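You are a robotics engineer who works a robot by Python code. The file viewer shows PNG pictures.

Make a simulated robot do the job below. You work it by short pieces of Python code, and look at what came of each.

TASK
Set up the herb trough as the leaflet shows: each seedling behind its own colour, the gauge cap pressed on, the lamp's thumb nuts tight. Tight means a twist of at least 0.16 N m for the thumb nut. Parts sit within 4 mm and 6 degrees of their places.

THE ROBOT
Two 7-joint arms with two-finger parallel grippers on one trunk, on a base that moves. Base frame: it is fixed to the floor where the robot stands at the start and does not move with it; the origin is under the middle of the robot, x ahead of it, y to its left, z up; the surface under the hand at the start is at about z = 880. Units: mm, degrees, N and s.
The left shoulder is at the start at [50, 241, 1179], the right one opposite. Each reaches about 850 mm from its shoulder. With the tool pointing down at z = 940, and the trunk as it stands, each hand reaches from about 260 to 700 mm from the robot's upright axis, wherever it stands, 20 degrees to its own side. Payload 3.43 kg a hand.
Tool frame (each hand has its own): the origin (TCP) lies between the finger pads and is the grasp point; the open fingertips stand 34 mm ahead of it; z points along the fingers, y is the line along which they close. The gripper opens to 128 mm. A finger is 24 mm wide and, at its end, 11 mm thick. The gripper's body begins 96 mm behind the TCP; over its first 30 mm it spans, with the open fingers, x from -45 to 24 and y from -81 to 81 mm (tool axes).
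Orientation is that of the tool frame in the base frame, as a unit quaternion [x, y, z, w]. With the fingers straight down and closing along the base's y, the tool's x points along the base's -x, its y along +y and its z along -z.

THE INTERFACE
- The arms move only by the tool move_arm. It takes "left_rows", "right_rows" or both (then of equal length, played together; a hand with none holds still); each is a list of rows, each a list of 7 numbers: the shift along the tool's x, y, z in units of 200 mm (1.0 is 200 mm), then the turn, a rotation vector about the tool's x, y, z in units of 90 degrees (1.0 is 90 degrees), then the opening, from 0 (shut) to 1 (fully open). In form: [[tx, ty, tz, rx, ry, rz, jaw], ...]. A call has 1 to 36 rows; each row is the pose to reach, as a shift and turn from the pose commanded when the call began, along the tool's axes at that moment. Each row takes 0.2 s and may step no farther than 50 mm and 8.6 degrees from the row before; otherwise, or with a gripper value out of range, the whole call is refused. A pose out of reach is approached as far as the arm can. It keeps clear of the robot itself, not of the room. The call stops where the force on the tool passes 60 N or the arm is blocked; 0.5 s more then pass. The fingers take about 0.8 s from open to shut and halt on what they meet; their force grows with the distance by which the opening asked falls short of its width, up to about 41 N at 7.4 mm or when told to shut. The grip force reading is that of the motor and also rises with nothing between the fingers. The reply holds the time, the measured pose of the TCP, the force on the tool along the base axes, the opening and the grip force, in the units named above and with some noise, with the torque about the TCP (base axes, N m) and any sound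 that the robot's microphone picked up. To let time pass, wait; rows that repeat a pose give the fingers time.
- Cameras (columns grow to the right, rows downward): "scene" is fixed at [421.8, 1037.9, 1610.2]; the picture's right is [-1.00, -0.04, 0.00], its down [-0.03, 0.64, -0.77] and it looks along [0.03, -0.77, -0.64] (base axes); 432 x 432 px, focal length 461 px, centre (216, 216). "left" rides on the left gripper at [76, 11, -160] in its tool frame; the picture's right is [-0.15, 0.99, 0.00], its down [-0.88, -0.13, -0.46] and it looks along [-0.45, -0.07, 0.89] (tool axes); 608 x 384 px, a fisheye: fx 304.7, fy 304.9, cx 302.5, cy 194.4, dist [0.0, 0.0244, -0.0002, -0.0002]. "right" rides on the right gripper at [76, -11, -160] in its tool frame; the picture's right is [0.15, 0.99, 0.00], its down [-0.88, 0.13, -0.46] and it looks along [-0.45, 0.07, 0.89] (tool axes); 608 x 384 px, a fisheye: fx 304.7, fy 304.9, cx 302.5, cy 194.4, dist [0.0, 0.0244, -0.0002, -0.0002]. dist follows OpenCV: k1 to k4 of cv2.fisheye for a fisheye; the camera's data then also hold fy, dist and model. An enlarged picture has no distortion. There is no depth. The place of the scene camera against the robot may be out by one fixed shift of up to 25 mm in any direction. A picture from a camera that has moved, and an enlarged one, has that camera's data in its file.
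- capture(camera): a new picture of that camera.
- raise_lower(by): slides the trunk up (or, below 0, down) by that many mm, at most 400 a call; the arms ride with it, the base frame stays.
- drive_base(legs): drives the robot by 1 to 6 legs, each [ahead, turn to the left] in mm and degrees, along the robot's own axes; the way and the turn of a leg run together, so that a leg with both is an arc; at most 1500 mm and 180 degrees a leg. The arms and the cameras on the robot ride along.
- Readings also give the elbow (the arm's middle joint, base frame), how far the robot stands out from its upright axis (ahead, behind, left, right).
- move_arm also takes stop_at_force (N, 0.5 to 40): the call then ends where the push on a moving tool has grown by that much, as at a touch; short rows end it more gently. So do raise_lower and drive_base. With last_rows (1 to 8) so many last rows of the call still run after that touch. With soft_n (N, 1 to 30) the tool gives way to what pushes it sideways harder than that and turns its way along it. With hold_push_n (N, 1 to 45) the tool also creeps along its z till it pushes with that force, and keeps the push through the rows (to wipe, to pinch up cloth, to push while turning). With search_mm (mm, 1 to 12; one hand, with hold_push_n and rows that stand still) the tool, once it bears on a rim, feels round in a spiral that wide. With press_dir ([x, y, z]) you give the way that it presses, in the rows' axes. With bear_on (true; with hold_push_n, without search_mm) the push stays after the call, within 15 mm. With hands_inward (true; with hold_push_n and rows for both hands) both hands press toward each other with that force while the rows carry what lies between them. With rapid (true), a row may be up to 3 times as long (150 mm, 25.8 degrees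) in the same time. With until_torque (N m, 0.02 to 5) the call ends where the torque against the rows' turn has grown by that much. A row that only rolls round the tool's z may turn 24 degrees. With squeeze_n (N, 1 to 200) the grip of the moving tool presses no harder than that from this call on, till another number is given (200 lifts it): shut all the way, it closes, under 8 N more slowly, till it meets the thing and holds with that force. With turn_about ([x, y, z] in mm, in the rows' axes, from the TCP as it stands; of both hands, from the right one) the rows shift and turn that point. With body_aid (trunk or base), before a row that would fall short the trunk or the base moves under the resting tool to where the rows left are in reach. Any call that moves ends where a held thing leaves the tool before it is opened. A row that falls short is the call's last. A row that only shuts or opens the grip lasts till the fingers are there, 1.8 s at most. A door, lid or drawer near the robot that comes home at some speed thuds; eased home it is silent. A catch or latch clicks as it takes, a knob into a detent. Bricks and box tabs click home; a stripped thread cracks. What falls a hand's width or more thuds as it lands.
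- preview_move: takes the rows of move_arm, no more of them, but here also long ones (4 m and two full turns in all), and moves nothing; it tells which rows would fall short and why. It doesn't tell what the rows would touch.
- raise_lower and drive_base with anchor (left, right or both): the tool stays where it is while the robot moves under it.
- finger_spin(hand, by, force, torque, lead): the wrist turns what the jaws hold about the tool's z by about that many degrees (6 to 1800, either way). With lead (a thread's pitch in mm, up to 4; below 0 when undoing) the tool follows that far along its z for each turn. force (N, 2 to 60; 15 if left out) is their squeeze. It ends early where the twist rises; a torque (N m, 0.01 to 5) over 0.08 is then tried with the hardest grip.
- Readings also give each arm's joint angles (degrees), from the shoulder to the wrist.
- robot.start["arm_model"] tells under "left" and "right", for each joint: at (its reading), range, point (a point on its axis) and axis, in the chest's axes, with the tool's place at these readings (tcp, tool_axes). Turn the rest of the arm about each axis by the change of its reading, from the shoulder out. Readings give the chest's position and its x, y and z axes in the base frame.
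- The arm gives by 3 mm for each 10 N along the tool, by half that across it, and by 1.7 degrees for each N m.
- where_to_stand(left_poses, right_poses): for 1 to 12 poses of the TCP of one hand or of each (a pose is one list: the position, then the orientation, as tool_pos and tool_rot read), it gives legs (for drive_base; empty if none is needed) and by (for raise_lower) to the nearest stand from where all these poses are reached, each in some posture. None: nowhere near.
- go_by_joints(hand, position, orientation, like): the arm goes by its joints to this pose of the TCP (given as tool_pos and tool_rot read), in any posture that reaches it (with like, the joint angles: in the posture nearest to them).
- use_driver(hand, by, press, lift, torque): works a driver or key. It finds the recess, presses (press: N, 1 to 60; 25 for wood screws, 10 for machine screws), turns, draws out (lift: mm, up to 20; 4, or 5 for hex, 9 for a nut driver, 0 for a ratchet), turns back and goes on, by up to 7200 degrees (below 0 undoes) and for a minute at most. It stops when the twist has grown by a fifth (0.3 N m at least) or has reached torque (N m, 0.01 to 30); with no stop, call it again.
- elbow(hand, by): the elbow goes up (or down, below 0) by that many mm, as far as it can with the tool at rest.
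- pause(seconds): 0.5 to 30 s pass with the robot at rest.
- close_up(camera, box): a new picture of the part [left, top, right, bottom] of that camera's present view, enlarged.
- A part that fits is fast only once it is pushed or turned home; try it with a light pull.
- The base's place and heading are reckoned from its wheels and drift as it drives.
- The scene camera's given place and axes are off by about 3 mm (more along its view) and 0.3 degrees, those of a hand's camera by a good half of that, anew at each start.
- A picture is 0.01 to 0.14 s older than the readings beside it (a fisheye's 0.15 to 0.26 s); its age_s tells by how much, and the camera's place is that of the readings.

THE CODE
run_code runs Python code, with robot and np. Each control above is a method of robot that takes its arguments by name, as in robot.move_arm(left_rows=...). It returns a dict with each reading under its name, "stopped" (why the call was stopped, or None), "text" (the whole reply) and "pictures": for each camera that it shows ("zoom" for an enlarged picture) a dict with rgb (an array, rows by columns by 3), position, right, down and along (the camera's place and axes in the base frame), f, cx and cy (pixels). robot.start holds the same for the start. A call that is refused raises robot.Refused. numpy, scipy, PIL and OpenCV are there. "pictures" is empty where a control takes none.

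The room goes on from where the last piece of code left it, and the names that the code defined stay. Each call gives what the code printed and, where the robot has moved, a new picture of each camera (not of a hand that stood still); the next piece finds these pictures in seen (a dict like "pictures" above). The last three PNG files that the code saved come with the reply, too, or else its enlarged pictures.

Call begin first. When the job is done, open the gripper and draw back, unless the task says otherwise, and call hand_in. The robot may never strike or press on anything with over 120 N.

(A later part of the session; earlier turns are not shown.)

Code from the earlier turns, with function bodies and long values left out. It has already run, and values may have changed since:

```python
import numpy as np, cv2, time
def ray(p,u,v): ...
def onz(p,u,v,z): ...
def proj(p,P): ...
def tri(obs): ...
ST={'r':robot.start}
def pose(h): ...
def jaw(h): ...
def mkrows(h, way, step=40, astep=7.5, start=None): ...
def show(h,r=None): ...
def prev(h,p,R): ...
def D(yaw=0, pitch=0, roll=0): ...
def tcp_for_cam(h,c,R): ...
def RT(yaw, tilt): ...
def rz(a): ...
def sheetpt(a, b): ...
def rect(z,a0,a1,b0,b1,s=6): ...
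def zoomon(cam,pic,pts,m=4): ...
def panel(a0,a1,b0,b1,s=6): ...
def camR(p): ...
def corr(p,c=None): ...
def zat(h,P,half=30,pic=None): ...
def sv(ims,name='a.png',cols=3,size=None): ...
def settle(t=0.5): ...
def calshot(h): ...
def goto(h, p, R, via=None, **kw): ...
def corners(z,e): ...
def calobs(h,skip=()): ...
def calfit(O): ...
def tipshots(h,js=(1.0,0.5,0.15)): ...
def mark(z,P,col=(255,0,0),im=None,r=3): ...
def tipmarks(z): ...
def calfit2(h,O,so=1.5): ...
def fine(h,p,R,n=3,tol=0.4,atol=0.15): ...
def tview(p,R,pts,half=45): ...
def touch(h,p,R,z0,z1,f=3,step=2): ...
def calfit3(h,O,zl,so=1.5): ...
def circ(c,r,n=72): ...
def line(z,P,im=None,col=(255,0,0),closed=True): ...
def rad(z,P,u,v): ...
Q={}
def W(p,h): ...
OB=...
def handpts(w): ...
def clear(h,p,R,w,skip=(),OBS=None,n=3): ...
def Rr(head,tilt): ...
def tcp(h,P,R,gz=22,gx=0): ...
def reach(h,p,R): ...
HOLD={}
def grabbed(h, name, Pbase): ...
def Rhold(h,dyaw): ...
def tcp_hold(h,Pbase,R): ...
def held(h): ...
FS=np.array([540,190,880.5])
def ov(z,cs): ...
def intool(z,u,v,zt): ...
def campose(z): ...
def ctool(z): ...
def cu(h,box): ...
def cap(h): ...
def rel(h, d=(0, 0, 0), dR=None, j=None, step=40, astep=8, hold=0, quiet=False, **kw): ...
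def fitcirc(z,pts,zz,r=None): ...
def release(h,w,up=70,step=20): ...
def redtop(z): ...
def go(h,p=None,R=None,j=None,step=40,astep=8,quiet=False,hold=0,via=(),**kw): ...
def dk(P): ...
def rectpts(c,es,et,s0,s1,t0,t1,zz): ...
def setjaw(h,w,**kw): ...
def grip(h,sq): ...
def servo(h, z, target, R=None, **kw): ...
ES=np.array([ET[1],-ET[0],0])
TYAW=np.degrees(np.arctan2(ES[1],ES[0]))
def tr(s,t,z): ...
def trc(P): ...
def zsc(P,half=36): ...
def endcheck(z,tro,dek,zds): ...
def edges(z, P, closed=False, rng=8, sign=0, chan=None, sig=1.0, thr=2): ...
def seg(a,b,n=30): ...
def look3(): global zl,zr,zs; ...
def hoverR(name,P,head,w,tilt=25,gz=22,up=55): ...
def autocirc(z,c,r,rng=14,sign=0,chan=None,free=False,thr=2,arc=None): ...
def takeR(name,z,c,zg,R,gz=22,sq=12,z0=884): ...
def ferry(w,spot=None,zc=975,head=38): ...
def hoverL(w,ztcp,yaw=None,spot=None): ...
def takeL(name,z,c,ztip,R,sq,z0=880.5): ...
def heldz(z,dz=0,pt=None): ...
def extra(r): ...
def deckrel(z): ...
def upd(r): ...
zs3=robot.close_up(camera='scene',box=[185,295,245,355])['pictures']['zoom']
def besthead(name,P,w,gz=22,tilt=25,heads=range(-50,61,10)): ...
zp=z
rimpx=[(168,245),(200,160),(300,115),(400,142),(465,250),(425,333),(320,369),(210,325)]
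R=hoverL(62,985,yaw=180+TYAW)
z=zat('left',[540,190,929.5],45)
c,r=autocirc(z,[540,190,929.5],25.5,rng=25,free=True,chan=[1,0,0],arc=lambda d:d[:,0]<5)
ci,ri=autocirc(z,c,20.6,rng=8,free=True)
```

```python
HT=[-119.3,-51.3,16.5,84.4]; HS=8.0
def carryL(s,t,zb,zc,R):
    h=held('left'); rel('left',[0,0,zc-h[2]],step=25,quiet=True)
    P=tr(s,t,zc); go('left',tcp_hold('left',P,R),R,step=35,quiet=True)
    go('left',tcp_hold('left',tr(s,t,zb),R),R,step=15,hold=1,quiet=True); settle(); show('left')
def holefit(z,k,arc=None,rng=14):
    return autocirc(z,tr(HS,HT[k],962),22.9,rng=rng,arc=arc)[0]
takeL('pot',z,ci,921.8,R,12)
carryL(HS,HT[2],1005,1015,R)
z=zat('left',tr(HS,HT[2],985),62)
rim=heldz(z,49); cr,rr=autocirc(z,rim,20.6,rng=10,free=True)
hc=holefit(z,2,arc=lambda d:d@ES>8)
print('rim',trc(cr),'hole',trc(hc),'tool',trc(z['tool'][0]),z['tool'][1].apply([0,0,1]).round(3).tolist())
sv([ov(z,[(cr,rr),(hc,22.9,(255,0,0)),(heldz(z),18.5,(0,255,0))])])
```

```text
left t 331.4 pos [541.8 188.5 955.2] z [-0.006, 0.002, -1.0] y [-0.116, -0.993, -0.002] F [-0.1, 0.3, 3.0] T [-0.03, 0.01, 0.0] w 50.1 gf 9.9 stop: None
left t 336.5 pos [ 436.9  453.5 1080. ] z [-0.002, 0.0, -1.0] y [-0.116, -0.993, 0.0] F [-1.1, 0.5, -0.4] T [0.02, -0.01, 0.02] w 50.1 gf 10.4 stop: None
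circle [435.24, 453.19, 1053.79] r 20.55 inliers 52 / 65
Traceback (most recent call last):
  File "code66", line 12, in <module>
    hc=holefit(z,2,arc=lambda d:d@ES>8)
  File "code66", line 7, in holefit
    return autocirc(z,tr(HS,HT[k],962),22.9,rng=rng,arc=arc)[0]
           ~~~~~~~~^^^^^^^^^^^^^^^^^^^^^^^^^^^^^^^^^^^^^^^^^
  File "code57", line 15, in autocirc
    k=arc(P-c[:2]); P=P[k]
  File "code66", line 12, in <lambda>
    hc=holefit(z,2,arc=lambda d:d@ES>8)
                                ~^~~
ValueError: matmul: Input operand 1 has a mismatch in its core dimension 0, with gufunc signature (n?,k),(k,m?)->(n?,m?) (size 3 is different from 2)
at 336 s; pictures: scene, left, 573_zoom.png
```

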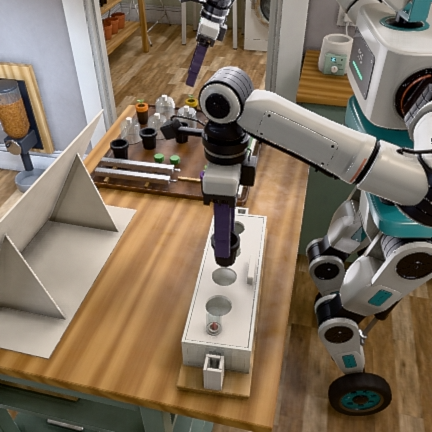

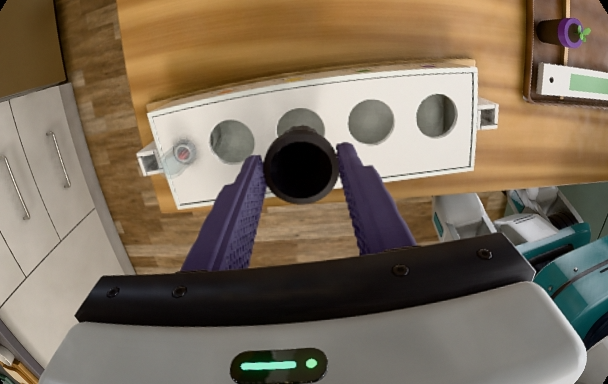

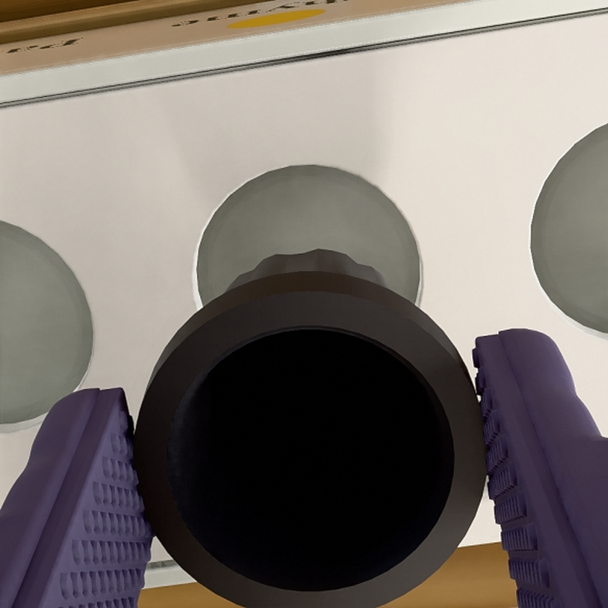

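```python
def camside(z,c): 
    d=(z['position']-c)[:2]; return d/np.linalg.norm(d)
def holefit(z,k,rng=14):
    c=tr(HS,HT[k],962);u=camside(z,c)
    return autocirc(z,c,22.9,rng=rng,arc=lambda d:d@u>6)[0]
def placepot(k,z):
    cr,rr=autocirc(z,heldz(z,49),20.6,rng=10)
    hc=holefit(z,k); ax=z['tool'][1].apply([0,0,1])
    d=hc-(cr+ax*10); d[2]=0
    print('rim',trc(cr),'hole',trc(hc),'shift',d)
    assert np.linalg.norm(d)<5
    zb=heldz(z)[2]
    rel('left',d+[0,0,972-zb],step=12,quiet=True)
    r=rel('left',[0,0,-40],step=4,stop_at_force=3,quiet=True)
    if not r['stopped']: r=rel('left',[0,0,-14],step=1.5,stop_at_force=3,quiet=True)
    r=settle(); print('bottom',trc(held('left')),r['left_mean force'])
    z2=zat('left',tr(HS,HT[k],970),50)
    sv([ov(z,[(cr,rr),(hc,22.9,(255,0,0))]),z2],size=480)
placepot(2,z)
```

```text
circle [435.28, 453.21, 1053.79] r 20.6 inliers 53 / 63
circle [437.26, 453.49, 962.0] r 22.9 inliers 30 / 30
rim [   6.5   15.6 1053.8] hole [  8.4  16.1 962. ] shift [2.  0.3 0. ]
bottom [  9.   16.  921.8] [0.02, 0.03, 0.07]
at 343 s; pictures: scene, left, a.png
```

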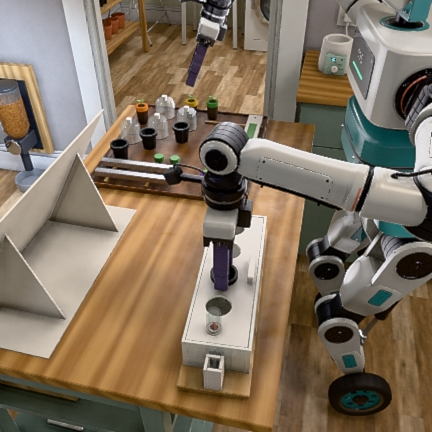

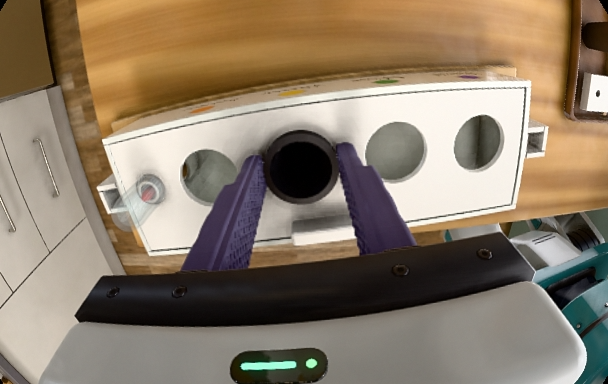

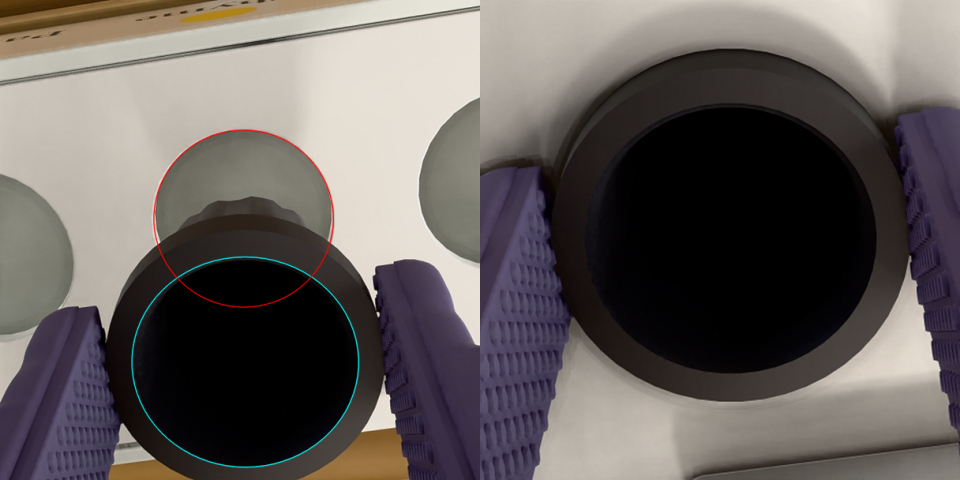

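```python
def release(h,w,up=70,step=20):
    rel(h,j=w/128,hold=2,quiet=True)
    if abs(jaw(h)-w)>1.5: setjaw(h,w)
    rel(h,[0,0,up],step=step,quiet=True)
release('left',60,80)
go('left',[440,470,1110],D(90+TYAW),quiet=True)
besthead('pot2',np.r_[Q['pot2'][:2],928],62)
def potR(name,head,tilt=25,w=62):
    P=np.r_[OB[name][0][:2],928]
    R=hoverR(name,P,head,w,tilt=tilt,up=50)
    z=zat('right',np.r_[P[:2],933],45)
    c,r=autocirc(z,np.r_[P[:2],933],25.5,rng=35,chan=[1,0,-1],free=True)
    return z,c,r,R
z,c,r,R=potR('pot2',-40)
sv([ov(z,[(c,r)])],size=400)
```

```text
pot2 [(-50, (10.2, 'dome1'), 494), (-40, (5.8, 'dome1'), 476), (-30, (4.2, 'dome1'), 461), (-20, (4.9, 'dome1'), 448), (-10, (2.9, 'dome1'), 438), (0, (0.2, 'dome1'), 432), (10, (0.2, 'dome1'), 430), (20, (0.7, 'dome1'), 432), (30, (5.6, 'dome3'), 439), (40, (1.8, 'dome3'), 448), (50, (1.0, 'dome3'), 461), (60, (1.8, 'dome3'), 477)]
([(5.8, 'dome1'), (26.0, 'pot3'), (26.5, 'dome3')], 'lowest', np.float64(912.1)) ok
right t 350.8 pos [ 572.7 -144.6 1000.9] z [0.326, -0.271, -0.906] y [-0.638, -0.77, 0.001] F [0.6, -0.4, -0.3] T [-0.03, -0.01, 0.01] w 61.7 gf 0.1 stop: None
circle [580.38, -148.45, 933.0] r 25.47 inliers 72 / 72
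at 351 s; pictures: scene, right, left, a.png
```

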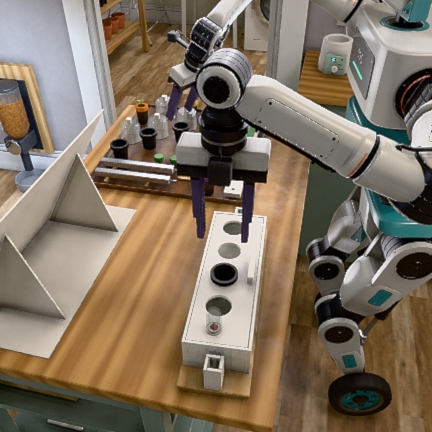

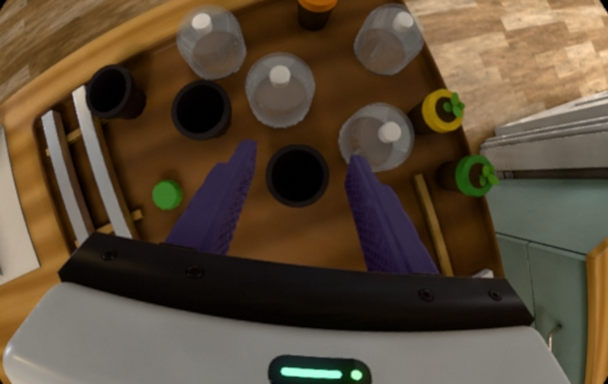

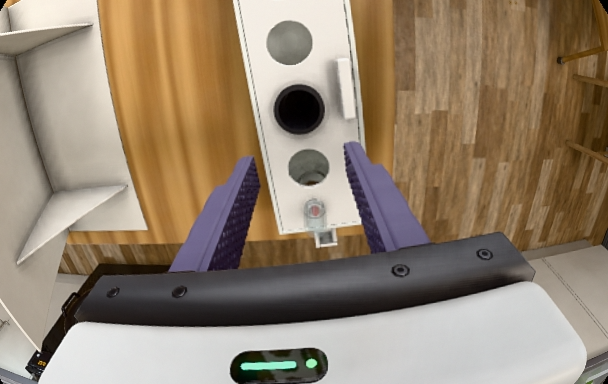

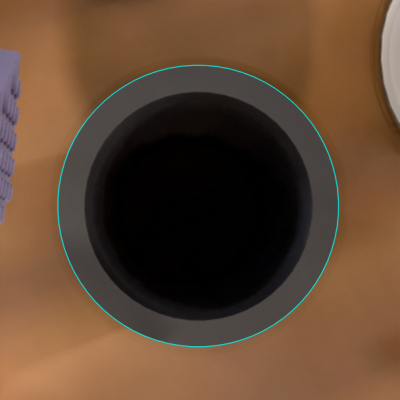

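```python
pic=cap('right'); print([onz(pic,u,v,951).round(1).tolist() for u,v in((389,131),(280,73),(202,20),(403,19))],[OB[k][0][:2] for k in('dome1','dome3','dome4','dome2')])
R=Rr(-50,25)
takeR('pot2',z,c,928,R)
ferry(64,head=40)
def potL(k):
    R=hoverL(62,985)
    z=zat('left',[540,190,929.5],45); u=camside(z,FS)
    c,r=autocirc(z,[540,190,929.5],25.5,rng=25,free=True,chan=[1,0,0],arc=lambda d:d@u<5)
    ci,ri=autocirc(z,c,20.6,rng=8,free=True)
    assert abs(r-25.4)<.6 and abs(ri-20.6)<.5 and np.linalg.norm(ci-c)<.8
    takeL('pot',z,ci,922.0,R,12)
    carryL(HS,HT[k],1008,1020,R)
    z=zat('left',tr(HS,HT[k],988),62)
    placepot(k,z)
potL(3)
```

```text
[[572.8, -225.7, 951.0], [654.2, -177.8, 951.0], [731.2, -149.6, 951.0], [648.1, -296.0, 951.0]] [(np.float64(568.9401672439194), np.float64(-227.38751953033383)), (np.float64(651.5118776245756), np.float64(-177.23214967071388)), (np.float64(729.4265628977345), np.float64(-148.247038702077)), (646, -297)]
right t 354.8 pos [ 573.6 -140.6  947.4] z [0.275, -0.325, -0.905] y [-0.767, -0.642, -0.003] F [-0.5, -0.1, 0.2] T [-0.01, -0.01, -0.01] w 50.0 gf 11.6 stop: None
right t 359.1 pos [ 529.8  184.5 1040.3] z [0.319, 0.271, -0.908] y [0.648, -0.762, -0.0] F [0.6, 0.5, -0.1] T [0.0, 0.03, -0.01] w 50.0 gf 11.0 stop: None
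set down [540.2 189.9 879.3] stopped in row 10 (right hand)
jaw right 64.1
left t 371.1 pos [540.  190.7 985.7] z [-0.003, 0.003, -1.0] y [-0.993, 0.116, 0.003] F [-0.7, 0.1, 0.1] T [-0.01, -0.02, 0.02] w 62.1 gf 0.0 stop: None
circle [539.87, 190.61, 929.5] r 25.32 inliers 41 / 41
circle [539.84, 190.62, 929.5] r 20.55 inliers 39 / 41
left t 374.8 pos [540.6 190.5 955.7] z [-0.002, -0.01, -1.0] y [-0.992, 0.124, 0.001] F [0.3, -0.5, -1.3] T [0.02, -0.01, 0.0] w 50.0 gf 10.1 stop: None
left t 380.0 pos [ 445.   522.5 1083.7] z [0.001, -0.001, -1.0] y [-0.993, 0.116, -0.001] F [0.6, -0.1, 0.5] T [0.0, 0.02, 0.01] w 50.0 gf 11.0 stop: None
circle [445.13, 522.31, 1058.11] r 20.6 inliers 56 / 56
circle [444.94, 520.51, 962.0] r 22.9 inliers 30 / 30
rim [   8.1   85.4 1058.1] hole [  8.1  83.5 962. ] shift [-0.2 -1.8  0. ]
bottom [  7.2  83.6 922.9] [-0.16, -0.12, 0.08]
at 386 s; pictures: scene, right, left, a.png
```

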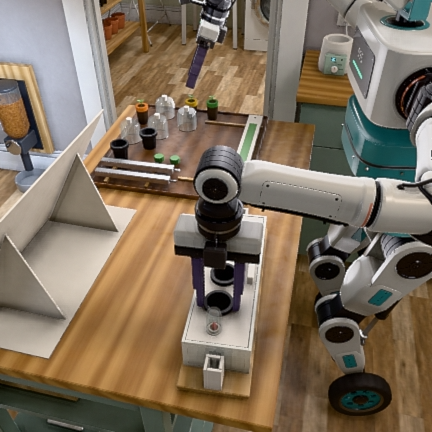

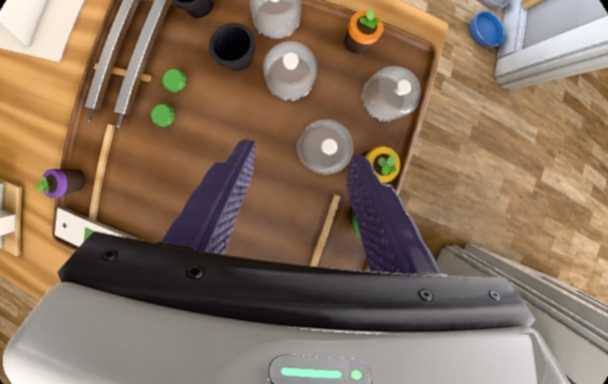

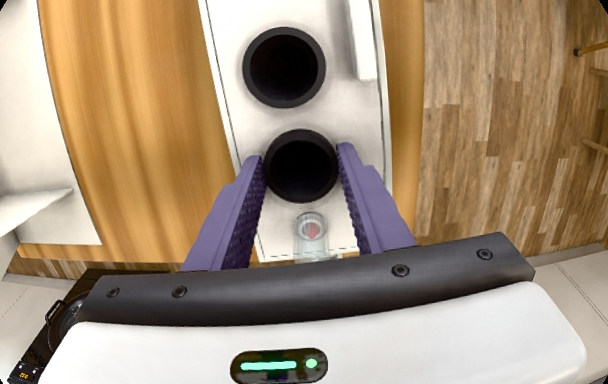

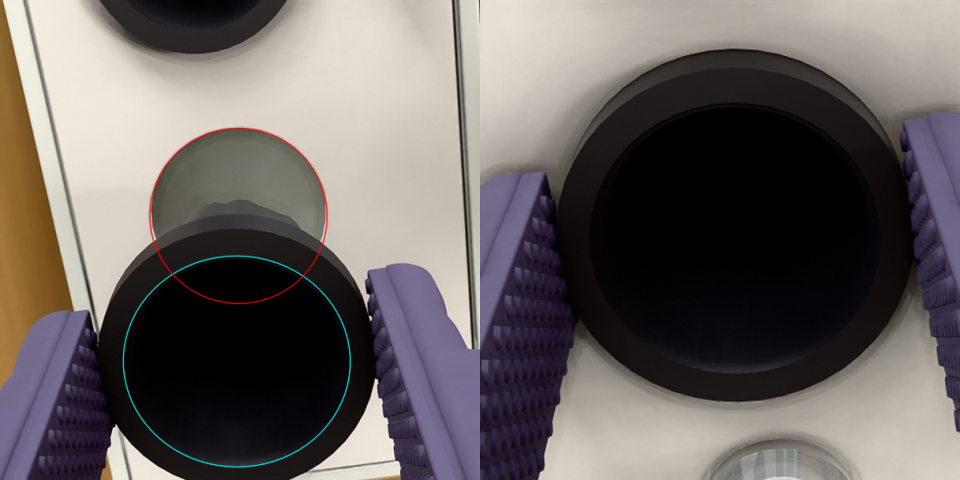

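```python
release('left',60,90)
go('left',[440,470,1110],D(90+TYAW),quiet=True)
z,c,r,R=potR('pot4',20,tilt=33)
sv([ov(z,[(c,r)])],size=400)
```

```text
([(20.9, 'dome4'), (37.7, 'pot3'), (55.4, 'dome3')], 'lowest', np.float64(911.4)) ok
right t 392.5 pos [726.5 -49.1 994.7] z [0.514, 0.189, -0.837] y [0.345, -0.938, 0.0] F [0.6, -0.1, -0.2] T [0.02, -0.01, 0.0] w 62.2 gf 0.0 stop: None
circle [738.41, -42.58, 933.0] r 25.55 inliers 68 / 72
at 392 s; pictures: scene, right, left, a.png
```

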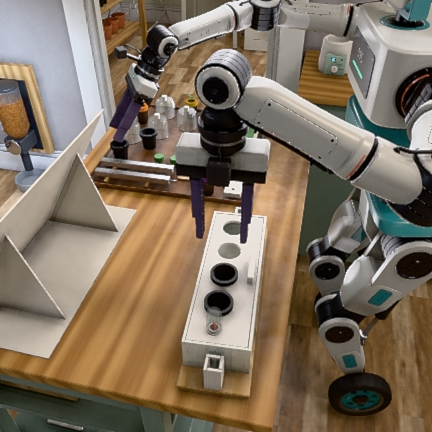

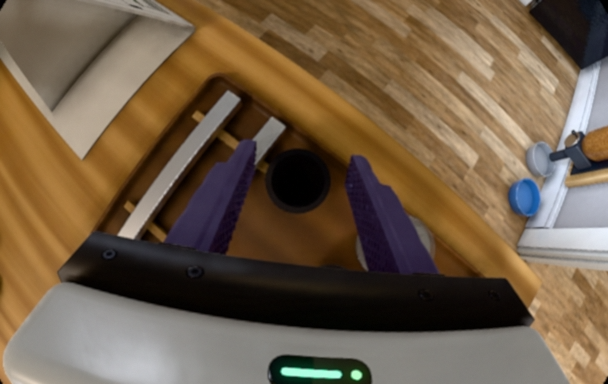

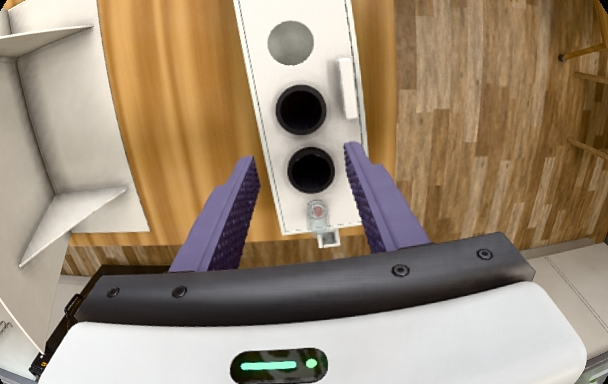

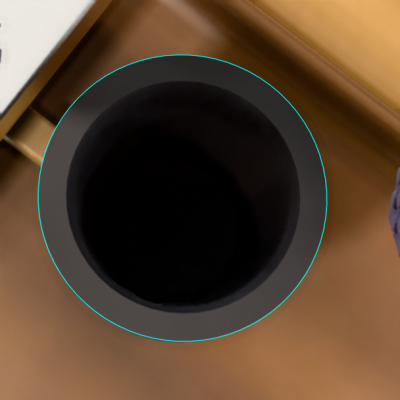

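```python
takeR('pot4',z,c,930,R,gz=24)
ferry(64,head=40)
potL(1)
```

```text
right t 396.4 pos [725.5 -46.5 951.9] z [0.513, 0.183, -0.838] y [0.339, -0.941, 0.002] F [0.5, 0.2, 0.5] T [-0.01, 0.01, -0.01] w 50.7 gf 11.2 stop: None
right t 400.2 pos [ 528.8  184.1 1041.9] z [0.416, 0.353, -0.838] y [0.646, -0.763, -0.0] F [0.3, 0.8, 0.3] T [0.0, 0.04, -0.01] w 50.7 gf 10.6 stop: None
set down [539.2 190.9 881.9] stopped in row 8 (right hand):
jaw right 64.3
left t 412.2 pos [538.9 188.4 985.7] z [0.003, 0.003, -1.0] y [-0.992, 0.123, -0.003] F [0.3, -0.7, 0.2] T [-0.03, 0.01, -0.02] w 62.0 gf 0.1 stop: None
circle [538.5, 191.13, 929.5] r 25.49 inliers 40 / 40
circle [538.51, 191.14, 929.5] r 20.68 inliers 64 / 69
left t 416.1 pos [539.5 190.4 957. ] z [0.0, 0.0, -1.0] y [-0.994, 0.113, 0.0] F [0.4, -0.2, 0.2] T [0.01, -0.03, -0.03] w 49.8 gf 9.9 stop: None
left t 420.6 pos [ 429.2  385.7 1084.2] z [-0.001, 0.001, -1.0] y [-0.993, 0.121, 0.001] F [0.0, 0.3, 0.5] T [0.0, 0.0, 0.0] w 49.8 gf 9.9 stop: None
circle [429.12, 385.09, 1058.4] r 20.6 inliers 62 / 64
circle [428.49, 386.46, 962.0] r 22.9 inliers 30 / 30
rim [   8.4  -52.8 1058.4] hole [  7.6 -51.5 962. ] shift [-0.6  1.4  0. ]
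bottom [  7.3 -49.4 921.3] [0.0, -0.32, 0.38]
at 427 s; pictures: scene, right, left, a.png
```

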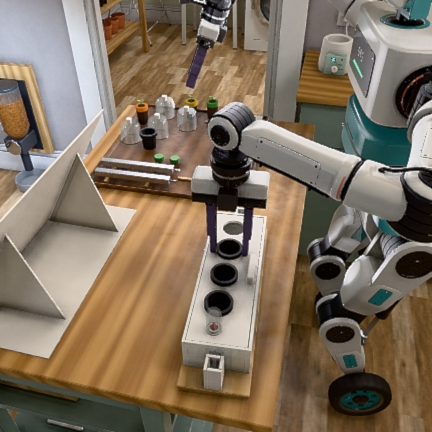

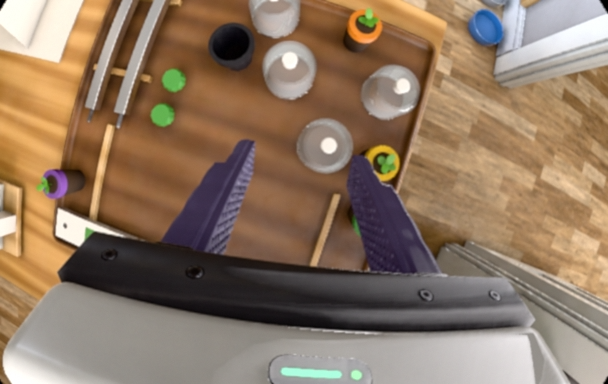

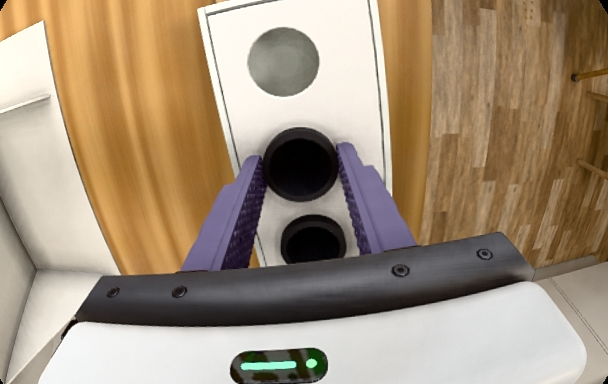

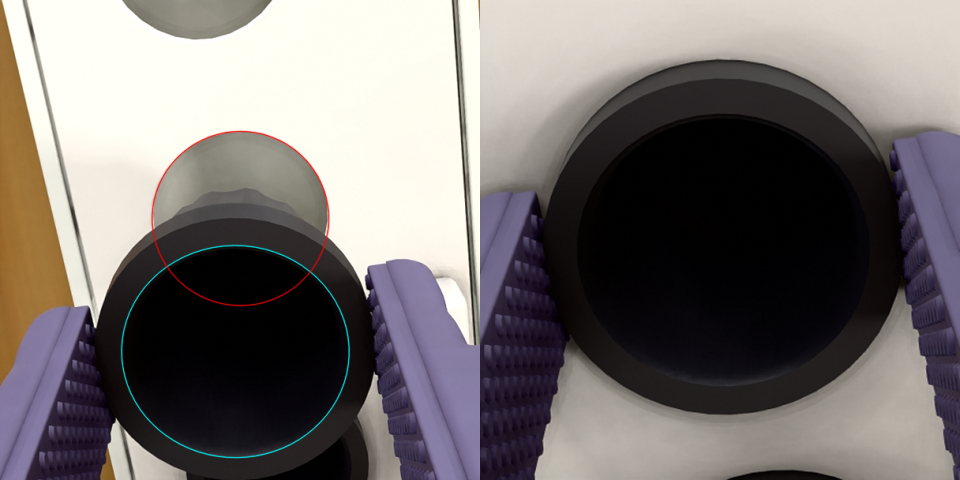

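```python
release('left',60,90)
go('left',[440,470,1110],D(90+TYAW),quiet=True)
go('right',[530,-165,1000],Rr(0,55),j=1.0); settle()
zp=zat('right',[653,-177.5,920],48)
go('right',[600,-175,1040],Rr(0,35),quiet=True)
go('right',[644,-177,1020],Rr(0,25),j=40/128); settle()
zt=zat('right',[653,-177.5,945],42)
ck,rk=autocirc(zt,[653,-177.5,951],7.5,rng=25,free=True)
sv([zp,ov(zt,[(ck,rk)])])
```

```text
right t 432.5 pos [ 529.8 -163.6  999.8] z [0.818, 0.001, -0.575] y [0.002, -1.0, 0.001] F [-0.2, -0.6, -1.0] T [0.01, -0.02, 0.02] w 128.1 gf 0.0 stop: None
right t 435.3 pos [ 643.3 -176.2 1019.5] z [0.424, -0.002, -0.906] y [-0.0, -1.0, 0.002] F [-0.6, 0.7, -0.7] T [0.04, -0.03, -0.01] w 113.1 gf 0.1 stop: None
circle [651.62, -176.4, 951.0] r 7.75 inliers 72 / 72
at 437 s; pictures: scene, right, left, a.png
```

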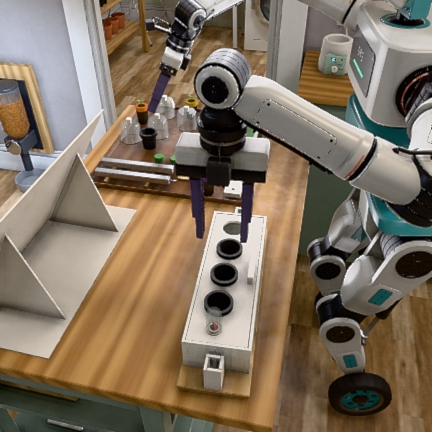

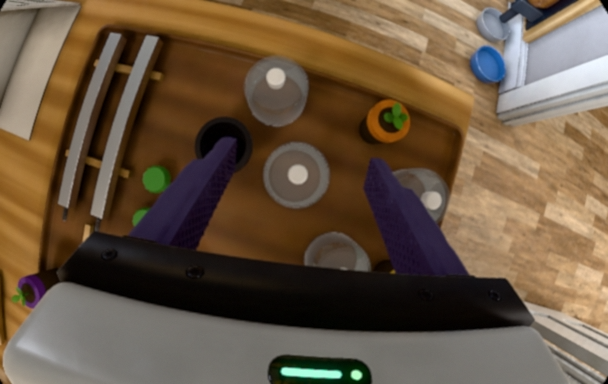

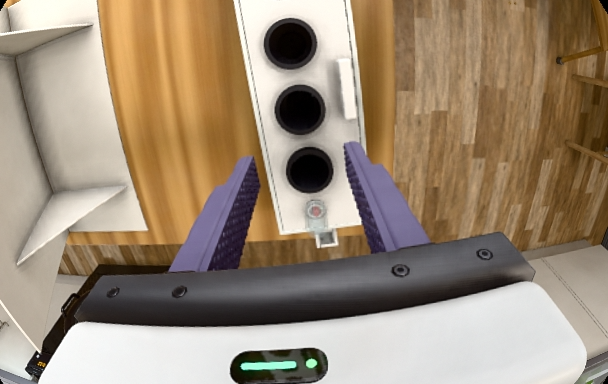

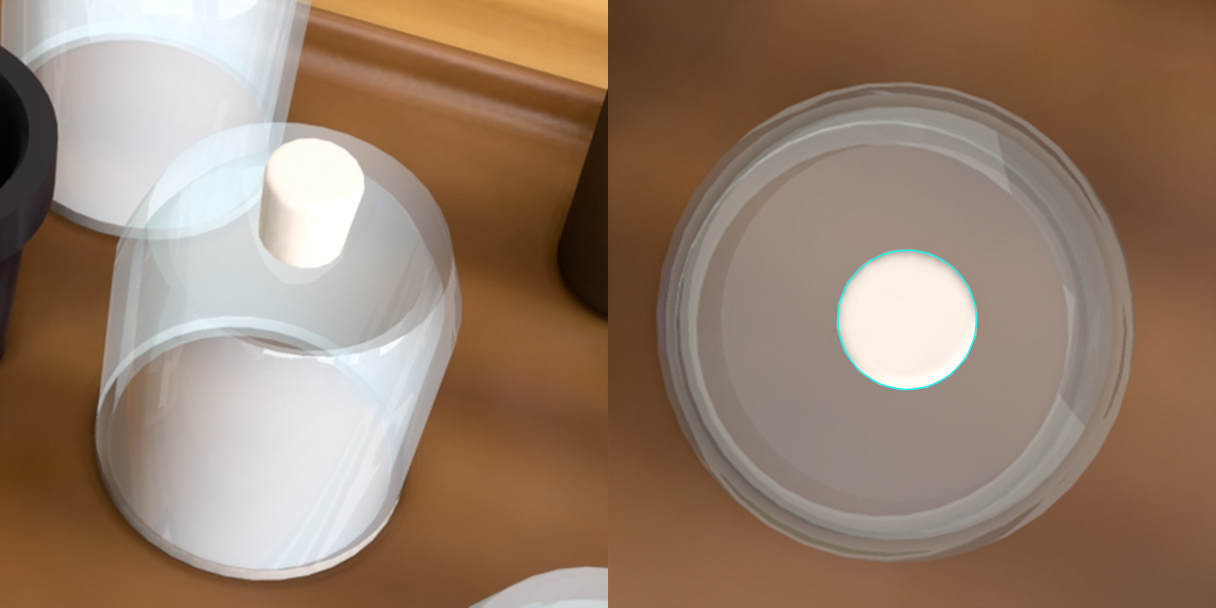

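```python
print('base',fitcirc(zp,[(95,432),(108,495),(170,556),(270,580),(345,562),(398,508)],884)[:2])
for zz in(951,954,957): print('knobtop',onz(zp,315,178,zz))
for zz in(934,937,940): print('knobfoot',fitcirc(zp,[(259,228),(272,256),(305,268),(335,258),(347,238)],zz,7.7)[0])
cx,cy=fitcirc(zp,[(95,432),(108,495),(170,556),(270,580),(345,562),(398,508)],884)[0][:2]
sv([ov(zp,[([cx,cy,884],30.5),([cx,cy,930],29),([cx,cy,938],24,(255,0,0)),([cx,cy,938],7.7,(255,0,0)),([cx,cy,954],7.7,(0,0,255))])])
```

```text
base (array([ 653. , -175.3,  884. ]), np.float64(29.745596143627967))
knobtop [ 654.2 -175.4  951. ]
knobtop [ 651. -175.  954.]
knobtop [ 647.8 -174.7  957. ]
knobfoot [ 659.5 -176.   934. ]
knobfoot [ 656.7 -175.6  937. ]
knobfoot [ 653.8 -175.3  940. ]
at 437 s; pictures: a.png
```

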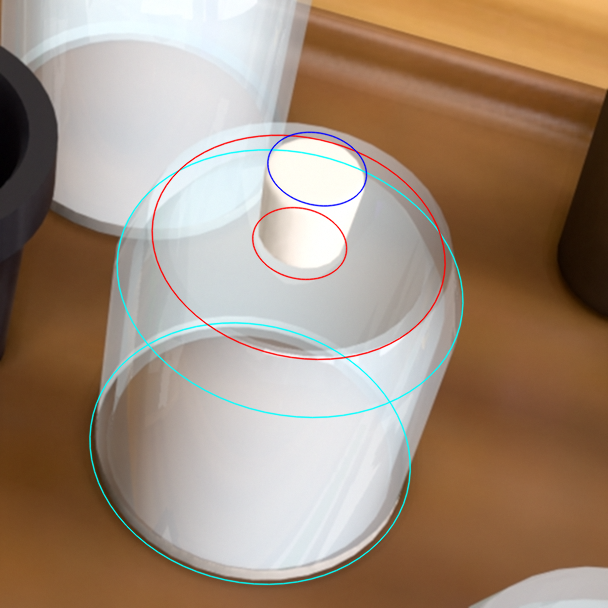

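```python
for k in('dome1','dome2','dome3','dome4'): x,y=OB[k][0][:2]; OB[k]=[(x,y,29.7,932),(x,y,24,941),(x,y,8,953)]
def takedome(h,name,z,c,R,gx=0,z0=884,w=28,sq=14):
    setjaw(h,w,squeeze_n=200)
    low=(R.apply([[-12-gx,0,4],[12-gx,0,4]])[:,2]).min()   # lowest corner below the pad point
    P=np.array([c[0],c[1],z0+56.5-low]); p=tcp(h,P,R,30,gx)
    servo(h,z,p+[0,0,24],R,step=15,quiet=True)
    rel(h,[0,0,-18],step=6,stop_at_force=3,quiet=True)
    r=rel(h,[0,0,-10],step=1.2,stop_at_force=2,quiet=True); print('felt',(r['stopped'] or 'nothing')[:20],pose(h)[0]-p)
    dz=pose(h)[0][2]-p[2]; assert abs(dz)<4
    rel(h,[0,0,1.0],quiet=True)
    grip(h,sq)
    HOLD[h]=dict(name=name,pt=R.inv().apply(np.array([c[0],c[1],z0])-p-[0,0,1]),R=R,head=np.degrees(np.arctan2(*R.apply([0,0,1])[1::-1])))
    OB.pop(name,None)
PARK=np.array([495,-40,884.])
takedome('right','dome3',zt,ck,Rr(5,10),gx=-1.5)
z=zat('right',held('right')+[0,0,50],50); sv([z],size=400)
ferry(30,spot=PARK,zc=965,head=20)
OB['domeP']=[(495,-40,29.7,932),(495,-40,24,941),(495,-40,8,953)]
besthead('pot3',np.r_[Q['pot3'][:2],928],62)
```

```text
jaw right 28.1
felt stopped in row 7 (ri [-0.6 -0.2 -0.5]
right t 446.3 pos [ 647.5 -177.5  977.5] z [0.169, 0.011, -0.986] y [0.084, -0.996, 0.003] F [-0.5, 0.0, -0.1] T [0.02, 0.01, -0.01] w 14.2 gf 11.8 stop: None
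right t 449.2 pos [ 488.2  -43.5 1059.2] z [0.168, 0.058, -0.984] y [0.344, -0.939, 0.003] F [0.0, -0.4, -1.9] T [-0.03, 0.0, -0.01] w 14.2 gf 12.1 stop: None
set down [495.9 -39.8 884.3] stopped in row 8 (right hand):
jaw right 29.7
pot3 [(-50, (23.1, 'dome4'), 590), (-40, (29.1, 'dome4'), 572), (-30, (32.4, 'dome4'), 557), (-20, (26.4, 'dome4'), 544), (-10, (20.5, 'dome4'), 533), (0, (14.7, 'dome4'), 527), (10, (7.6, 'dome4'), 524), (20, (1.6, 'dome4'), 525), (30, (-2.4, 'dome4'), 530), (40, (-3.1, 'dome4'), 539), (50, (-2.0, 'dome4'), 551), (60, (-2.7, 'dome4'), 566)]
at 457 s; pictures: scene, right, a.png
```

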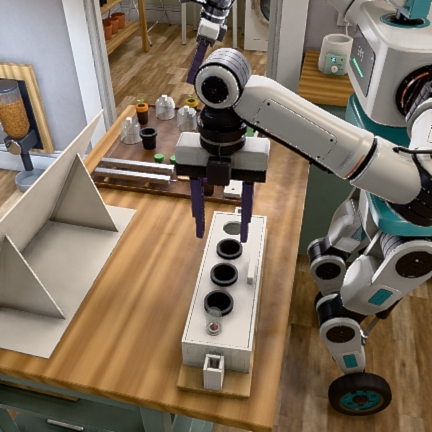

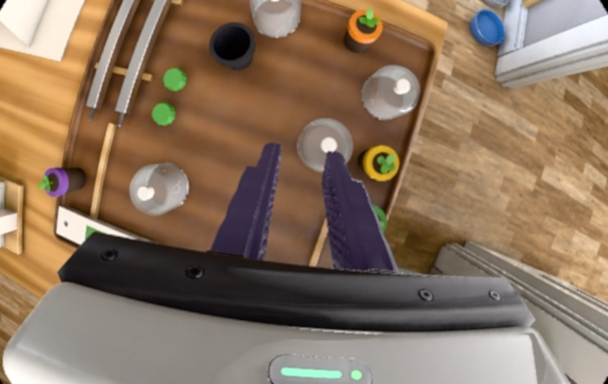

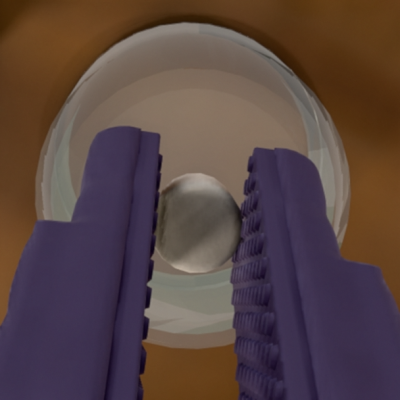

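```python
z,c,r,R=potR('pot3',-15)
assert abs(r-25.5)<.6
takeR('pot3',z,c,928,R)
ferry(64,head=40)
potL(0)
```

```text
([(23.4, 'dome4'), (39.3, 'nut2'), (67.3, 'dome1')], 'lowest', np.float64(912.1)) ok
right t 459.3 pos [ 659.3 -106.9  997.1] z [0.407, -0.107, -0.907] y [-0.259, -0.966, -0.003] F [0.4, -0.4, 0.0] T [-0.01, 0.03, 0.03] w 61.3 gf 0.0 stop: None
circle [669.34, -110.06, 933.0] r 25.49 inliers 72 / 72
right t 463.3 pos [ 658.2 -109.8  949.2] z [0.411, -0.107, -0.905] y [-0.257, -0.966, -0.003] F [-0.2, 0.9, 0.1] T [0.01, -0.01, 0.0] w 50.0 gf 11.4 stop: None
right t 467.3 pos [ 532.5  183.8 1040. ] z [0.32, 0.276, -0.907] y [0.641, -0.768, -0.007] F [0.3, -0.6, -0.7] T [-0.01, 0.01, 0.0] w 50.0 gf 10.8 stop: None
set down [540.  190.3 880.8] stopped in row 8 (right hand):
jaw right 64.1
left t 479.4 pos [540.  190.9 988.6] z [-0.003, -0.003, -1.0] y [-0.994, 0.113, 0.003] F [0.7, 0.2, 0.5] T [0.01, 0.0, 0.02] w 62.0 gf 0.0 stop: None
circle [540.67, 189.79, 929.5] r 25.41 inliers 41 / 41
circle [540.63, 189.81, 929.5] r 20.61 inliers 39 / 43
left t 482.9 pos [540.6 189.2 954.2] z [-0.0, -0.003, -1.0] y [-0.992, 0.123, -0.0] F [1.1, 0.0, -0.1] T [0.01, 0.01, 0.03] w 50.0 gf 11.0 stop: None
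left t 487.2 pos [ 420.1  320.6 1083.2] z [-0.002, -0.004, -1.0] y [-0.993, 0.116, 0.001] F [0.0, 0.3, 0.0] T [0.02, 0.03, 0.01] w 50.0 gf 10.9 stop: None
circle [420.44, 320.32, 1058.27] r 20.6 inliers 40 / 62
circle [420.91, 318.64, 962.0] r 22.9 inliers 30 / 30
rim [   7.5 -118.1 1058.3] hole [   8.1 -119.7  962. ] shift [ 0.5 -1.6  0. ]
bottom [   9.9 -122.   920.1] [0.19, -0.02, 0.05]
at 494 s; pictures: scene, right, left, a.png
```

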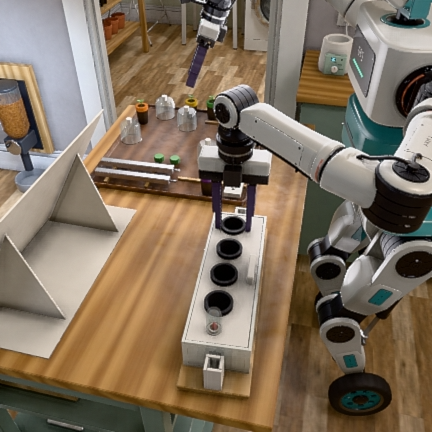

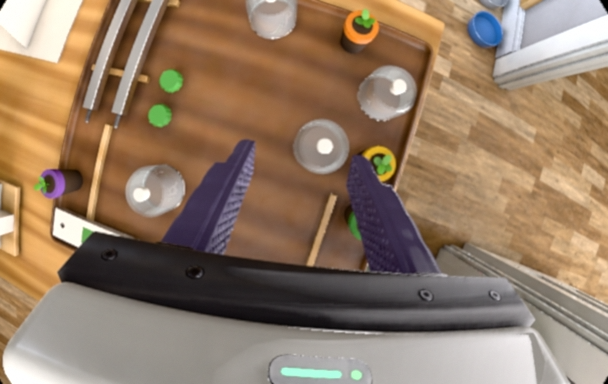

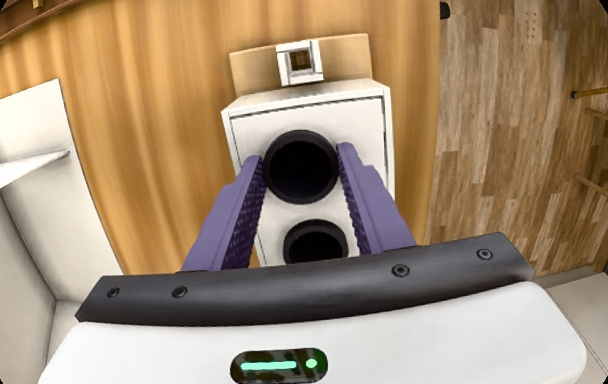

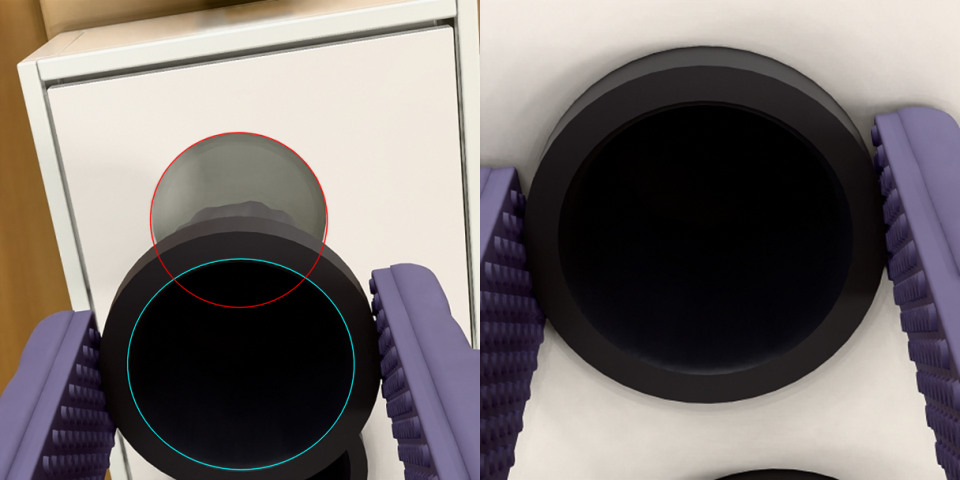

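```python
release('left',60,90)
def seedfit(z,P,ztop,vert=False):
    c0=np.r_[P[:2],ztop]; u=camside(z,c0)
    im=z['rgb'].astype(float)
    c,r=autocirc(z,c0,18.3,rng=30,free=True,chan=CH,arc=(None if vert else (lambda d:d@u<4)))
    return c,r
R=hoverL(50,1002,spot=[489.3,104.1])
z=zat('left',[489.3,104.1,941],36)
CH=[0,0,1]
c,r=seedfit(z,np.array([489.3,104.1]),941.5)
ci,ri=autocirc(z,c,12,rng=10,free=True,chan=CH)
sv([z,ov(z,[(c,r),(ci,ri,(255,0,0)),([c[0],c[1],884],14,(0,255,0))])],size=500)
```

```text
left t 500.0 pos [489.7 105.  999.1] z [0.003, -0.0, -1.0] y [-0.993, 0.114, -0.003] F [0.0, 0.6, 0.0] T [-0.03, -0.03, 0.0] w 50.1 gf 0.0 stop: None
circle [487.69, 104.24, 941.5] r 18.43 inliers 40 / 41
circle [487.74, 104.41, 941.5] r 11.99 inliers 57 / 57
at 500 s; pictures: scene, left, a.png
```

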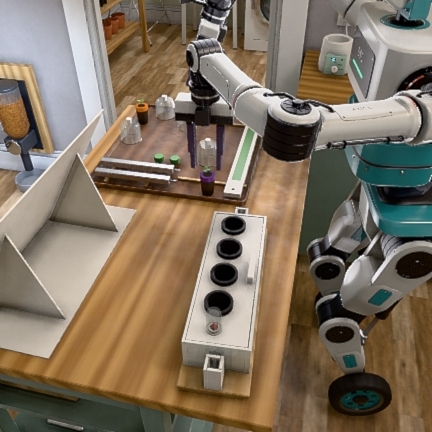

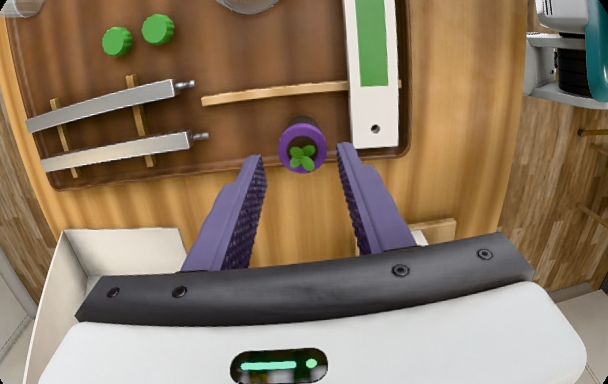

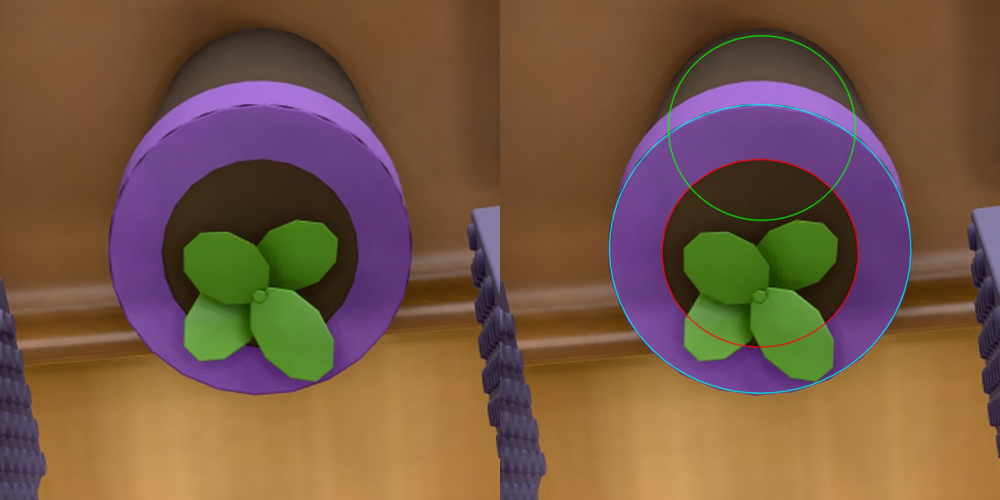

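```python
def placeseed(k):
    R=HOLD['left']['R']
    carryL(HS,HT[k],1022,1025,R)
    z=zat('left',tr(HS,HT[k],1010),62)
    top=heldz(z,57.5); u=camside(z,top)
    cr,rr=autocirc(z,top,12,rng=10,chan=CH)
    pc=autocirc(z,tr(HS,HT[k],972),20.6,rng=10,arc=lambda d:d@u>3)[0]
    ax=z['tool'][1].apply([0,0,1]); d=pc-(cr+ax*25); d[2]=0
    print('top',trc(cr),'pot',trc(pc),'shift',d); im=ov(z,[(cr,rr),(pc,20.6,(255,0,0)),(cr+ax*57.5,15,(0,255,0))]); sv([im],size=480)
    assert np.linalg.norm(d)<4.5
    zb=heldz(z)[2]
    rel('left',d+[0,0,980-zb],step=12,quiet=True)
    r=rel('left',[0,0,-45],step=4,stop_at_force=2.5,quiet=True)
    if not r['stopped']: r=rel('left',[0,0,-16],step=1.5,stop_at_force=2.5,quiet=True)
    r=settle(); print('bottom',trc(held('left')),r['left_mean force'],'tips z',pose('left')[0][2]-34)
    z2=zat('left',tr(HS,HT[k],975),50)
    sv([im,z2],size=480)
takeL('purple',z,c,933,R,10,z0=884); OB.pop('purple')
placeseed(0)
```

```text
left t 503.9 pos [488.2 103.3 970.1] z [-0.004, -0.001, -1.0] y [-0.992, 0.124, 0.004] F [0.3, -0.3, -0.1] T [-0.06, -0.01, 0.0] w 35.5 gf 10.3 stop: None
left t 508.6 pos [ 422.   320.5 1106.1] z [-0.001, 0.001, -1.0] y [-0.994, 0.113, 0.001] F [0.2, 0.1, -0.7] T [-0.01, -0.02, -0.01] w 35.5 gf 10.5 stop: None
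circle [421.27, 321.9, 1080.61] r 12 inliers 56 / 58
circle [421.55, 318.66, 972.0] r 20.6 inliers 33 / 33
top [   8.1 -116.5 1080.6] pot [   8.8 -119.7  972. ] shift [ 0.3 -3.3  0. ]
bottom [   7.8 -121.5  925.3] [-0.26, -0.25, 0.18] tips z 974.3
at 515 s; pictures: scene, left, a.png
```

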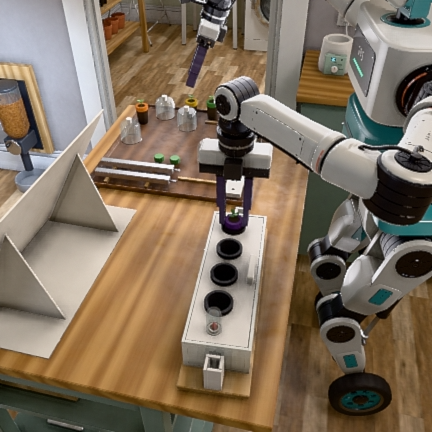

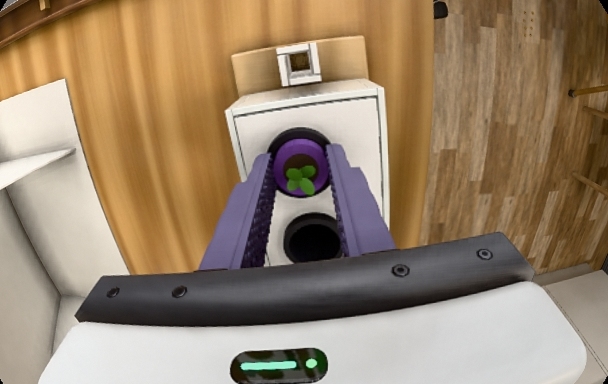

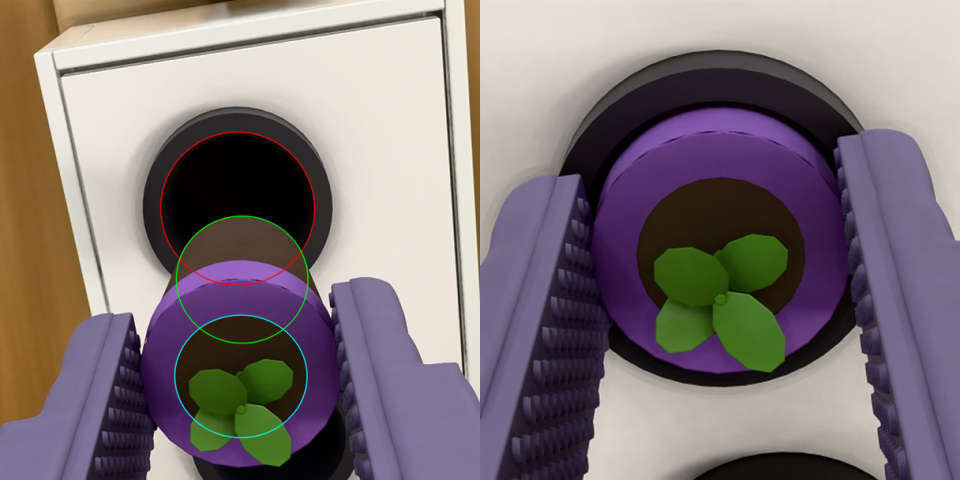

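```python
release('left',48,90)
go('left',[440,470,1120],D(90+TYAW),quiet=True)
for k in('green','yellow','orange'): besthead(k,np.r_[OB[k][0][:2],936],48,gz=22,heads=range(-40,41,20))
def seedR(name,head,w=48):
    global CH
    P=np.r_[OB[name][0][:2],936]
    R=hoverR(name,P,head,w,up=52)
    z=zat('right',np.r_[P[:2],941.5],36)
    CH={'green':[-1,1,0],'yellow':[0,1,0],'orange':[1,0,-1]}[name]
    c,r=autocirc(z,np.r_[P[:2],941.5],18.4,rng=28,chan=CH,free=True)
    sv([ov(z,[(c,r)])],'b.png',size=360)
    return z,c,r,R
z,c,r,R=seedR('green',0)
```

```text
green [(-40, (16.8, 'yellow'), 363), (-20, (26.7, 'dome1'), 343), (0, (32.9, 'dome1'), 339), (20, (25.7, 'yellow'), 353), (40, (14.8, 'yellow'), 380)]
yellow [(-40, (-2.8, 'dome1'), 427), (-20, (-4.3, 'dome1'), 408), (0, (-4.0, 'dome1'), 404), (20, (-3.0, 'dome1'), 416), (40, (0.9, 'dome1'), 442)]
orange [(-40, (8.2, 'dome2'), 581), (-20, (10.9, 'dome2'), 560), (0, (22.0, 'dome2'), 552), (20, (32.8, 'dome2'), 561), (40, (37.5, 'dome2'), 583)]
([(32.9, 'dome1'), (35.0, 'yellow'), (105.9, 'dome2')], 'lowest', np.float64(920.1)) ok
right t 521.2 pos [ 484.5 -287.3 1008.1] z [0.424, -0.001, -0.906] y [0.005, -1.0, 0.003] F [-0.3, -0.2, -0.8] T [0.0, 0.0, -0.01] w 48.0 gf 0.1 stop: None
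circle [495.24, -285.74, 941.5] r 18.46 inliers 72 / 72
at 521 s; pictures: scene, right, left, b.png
```

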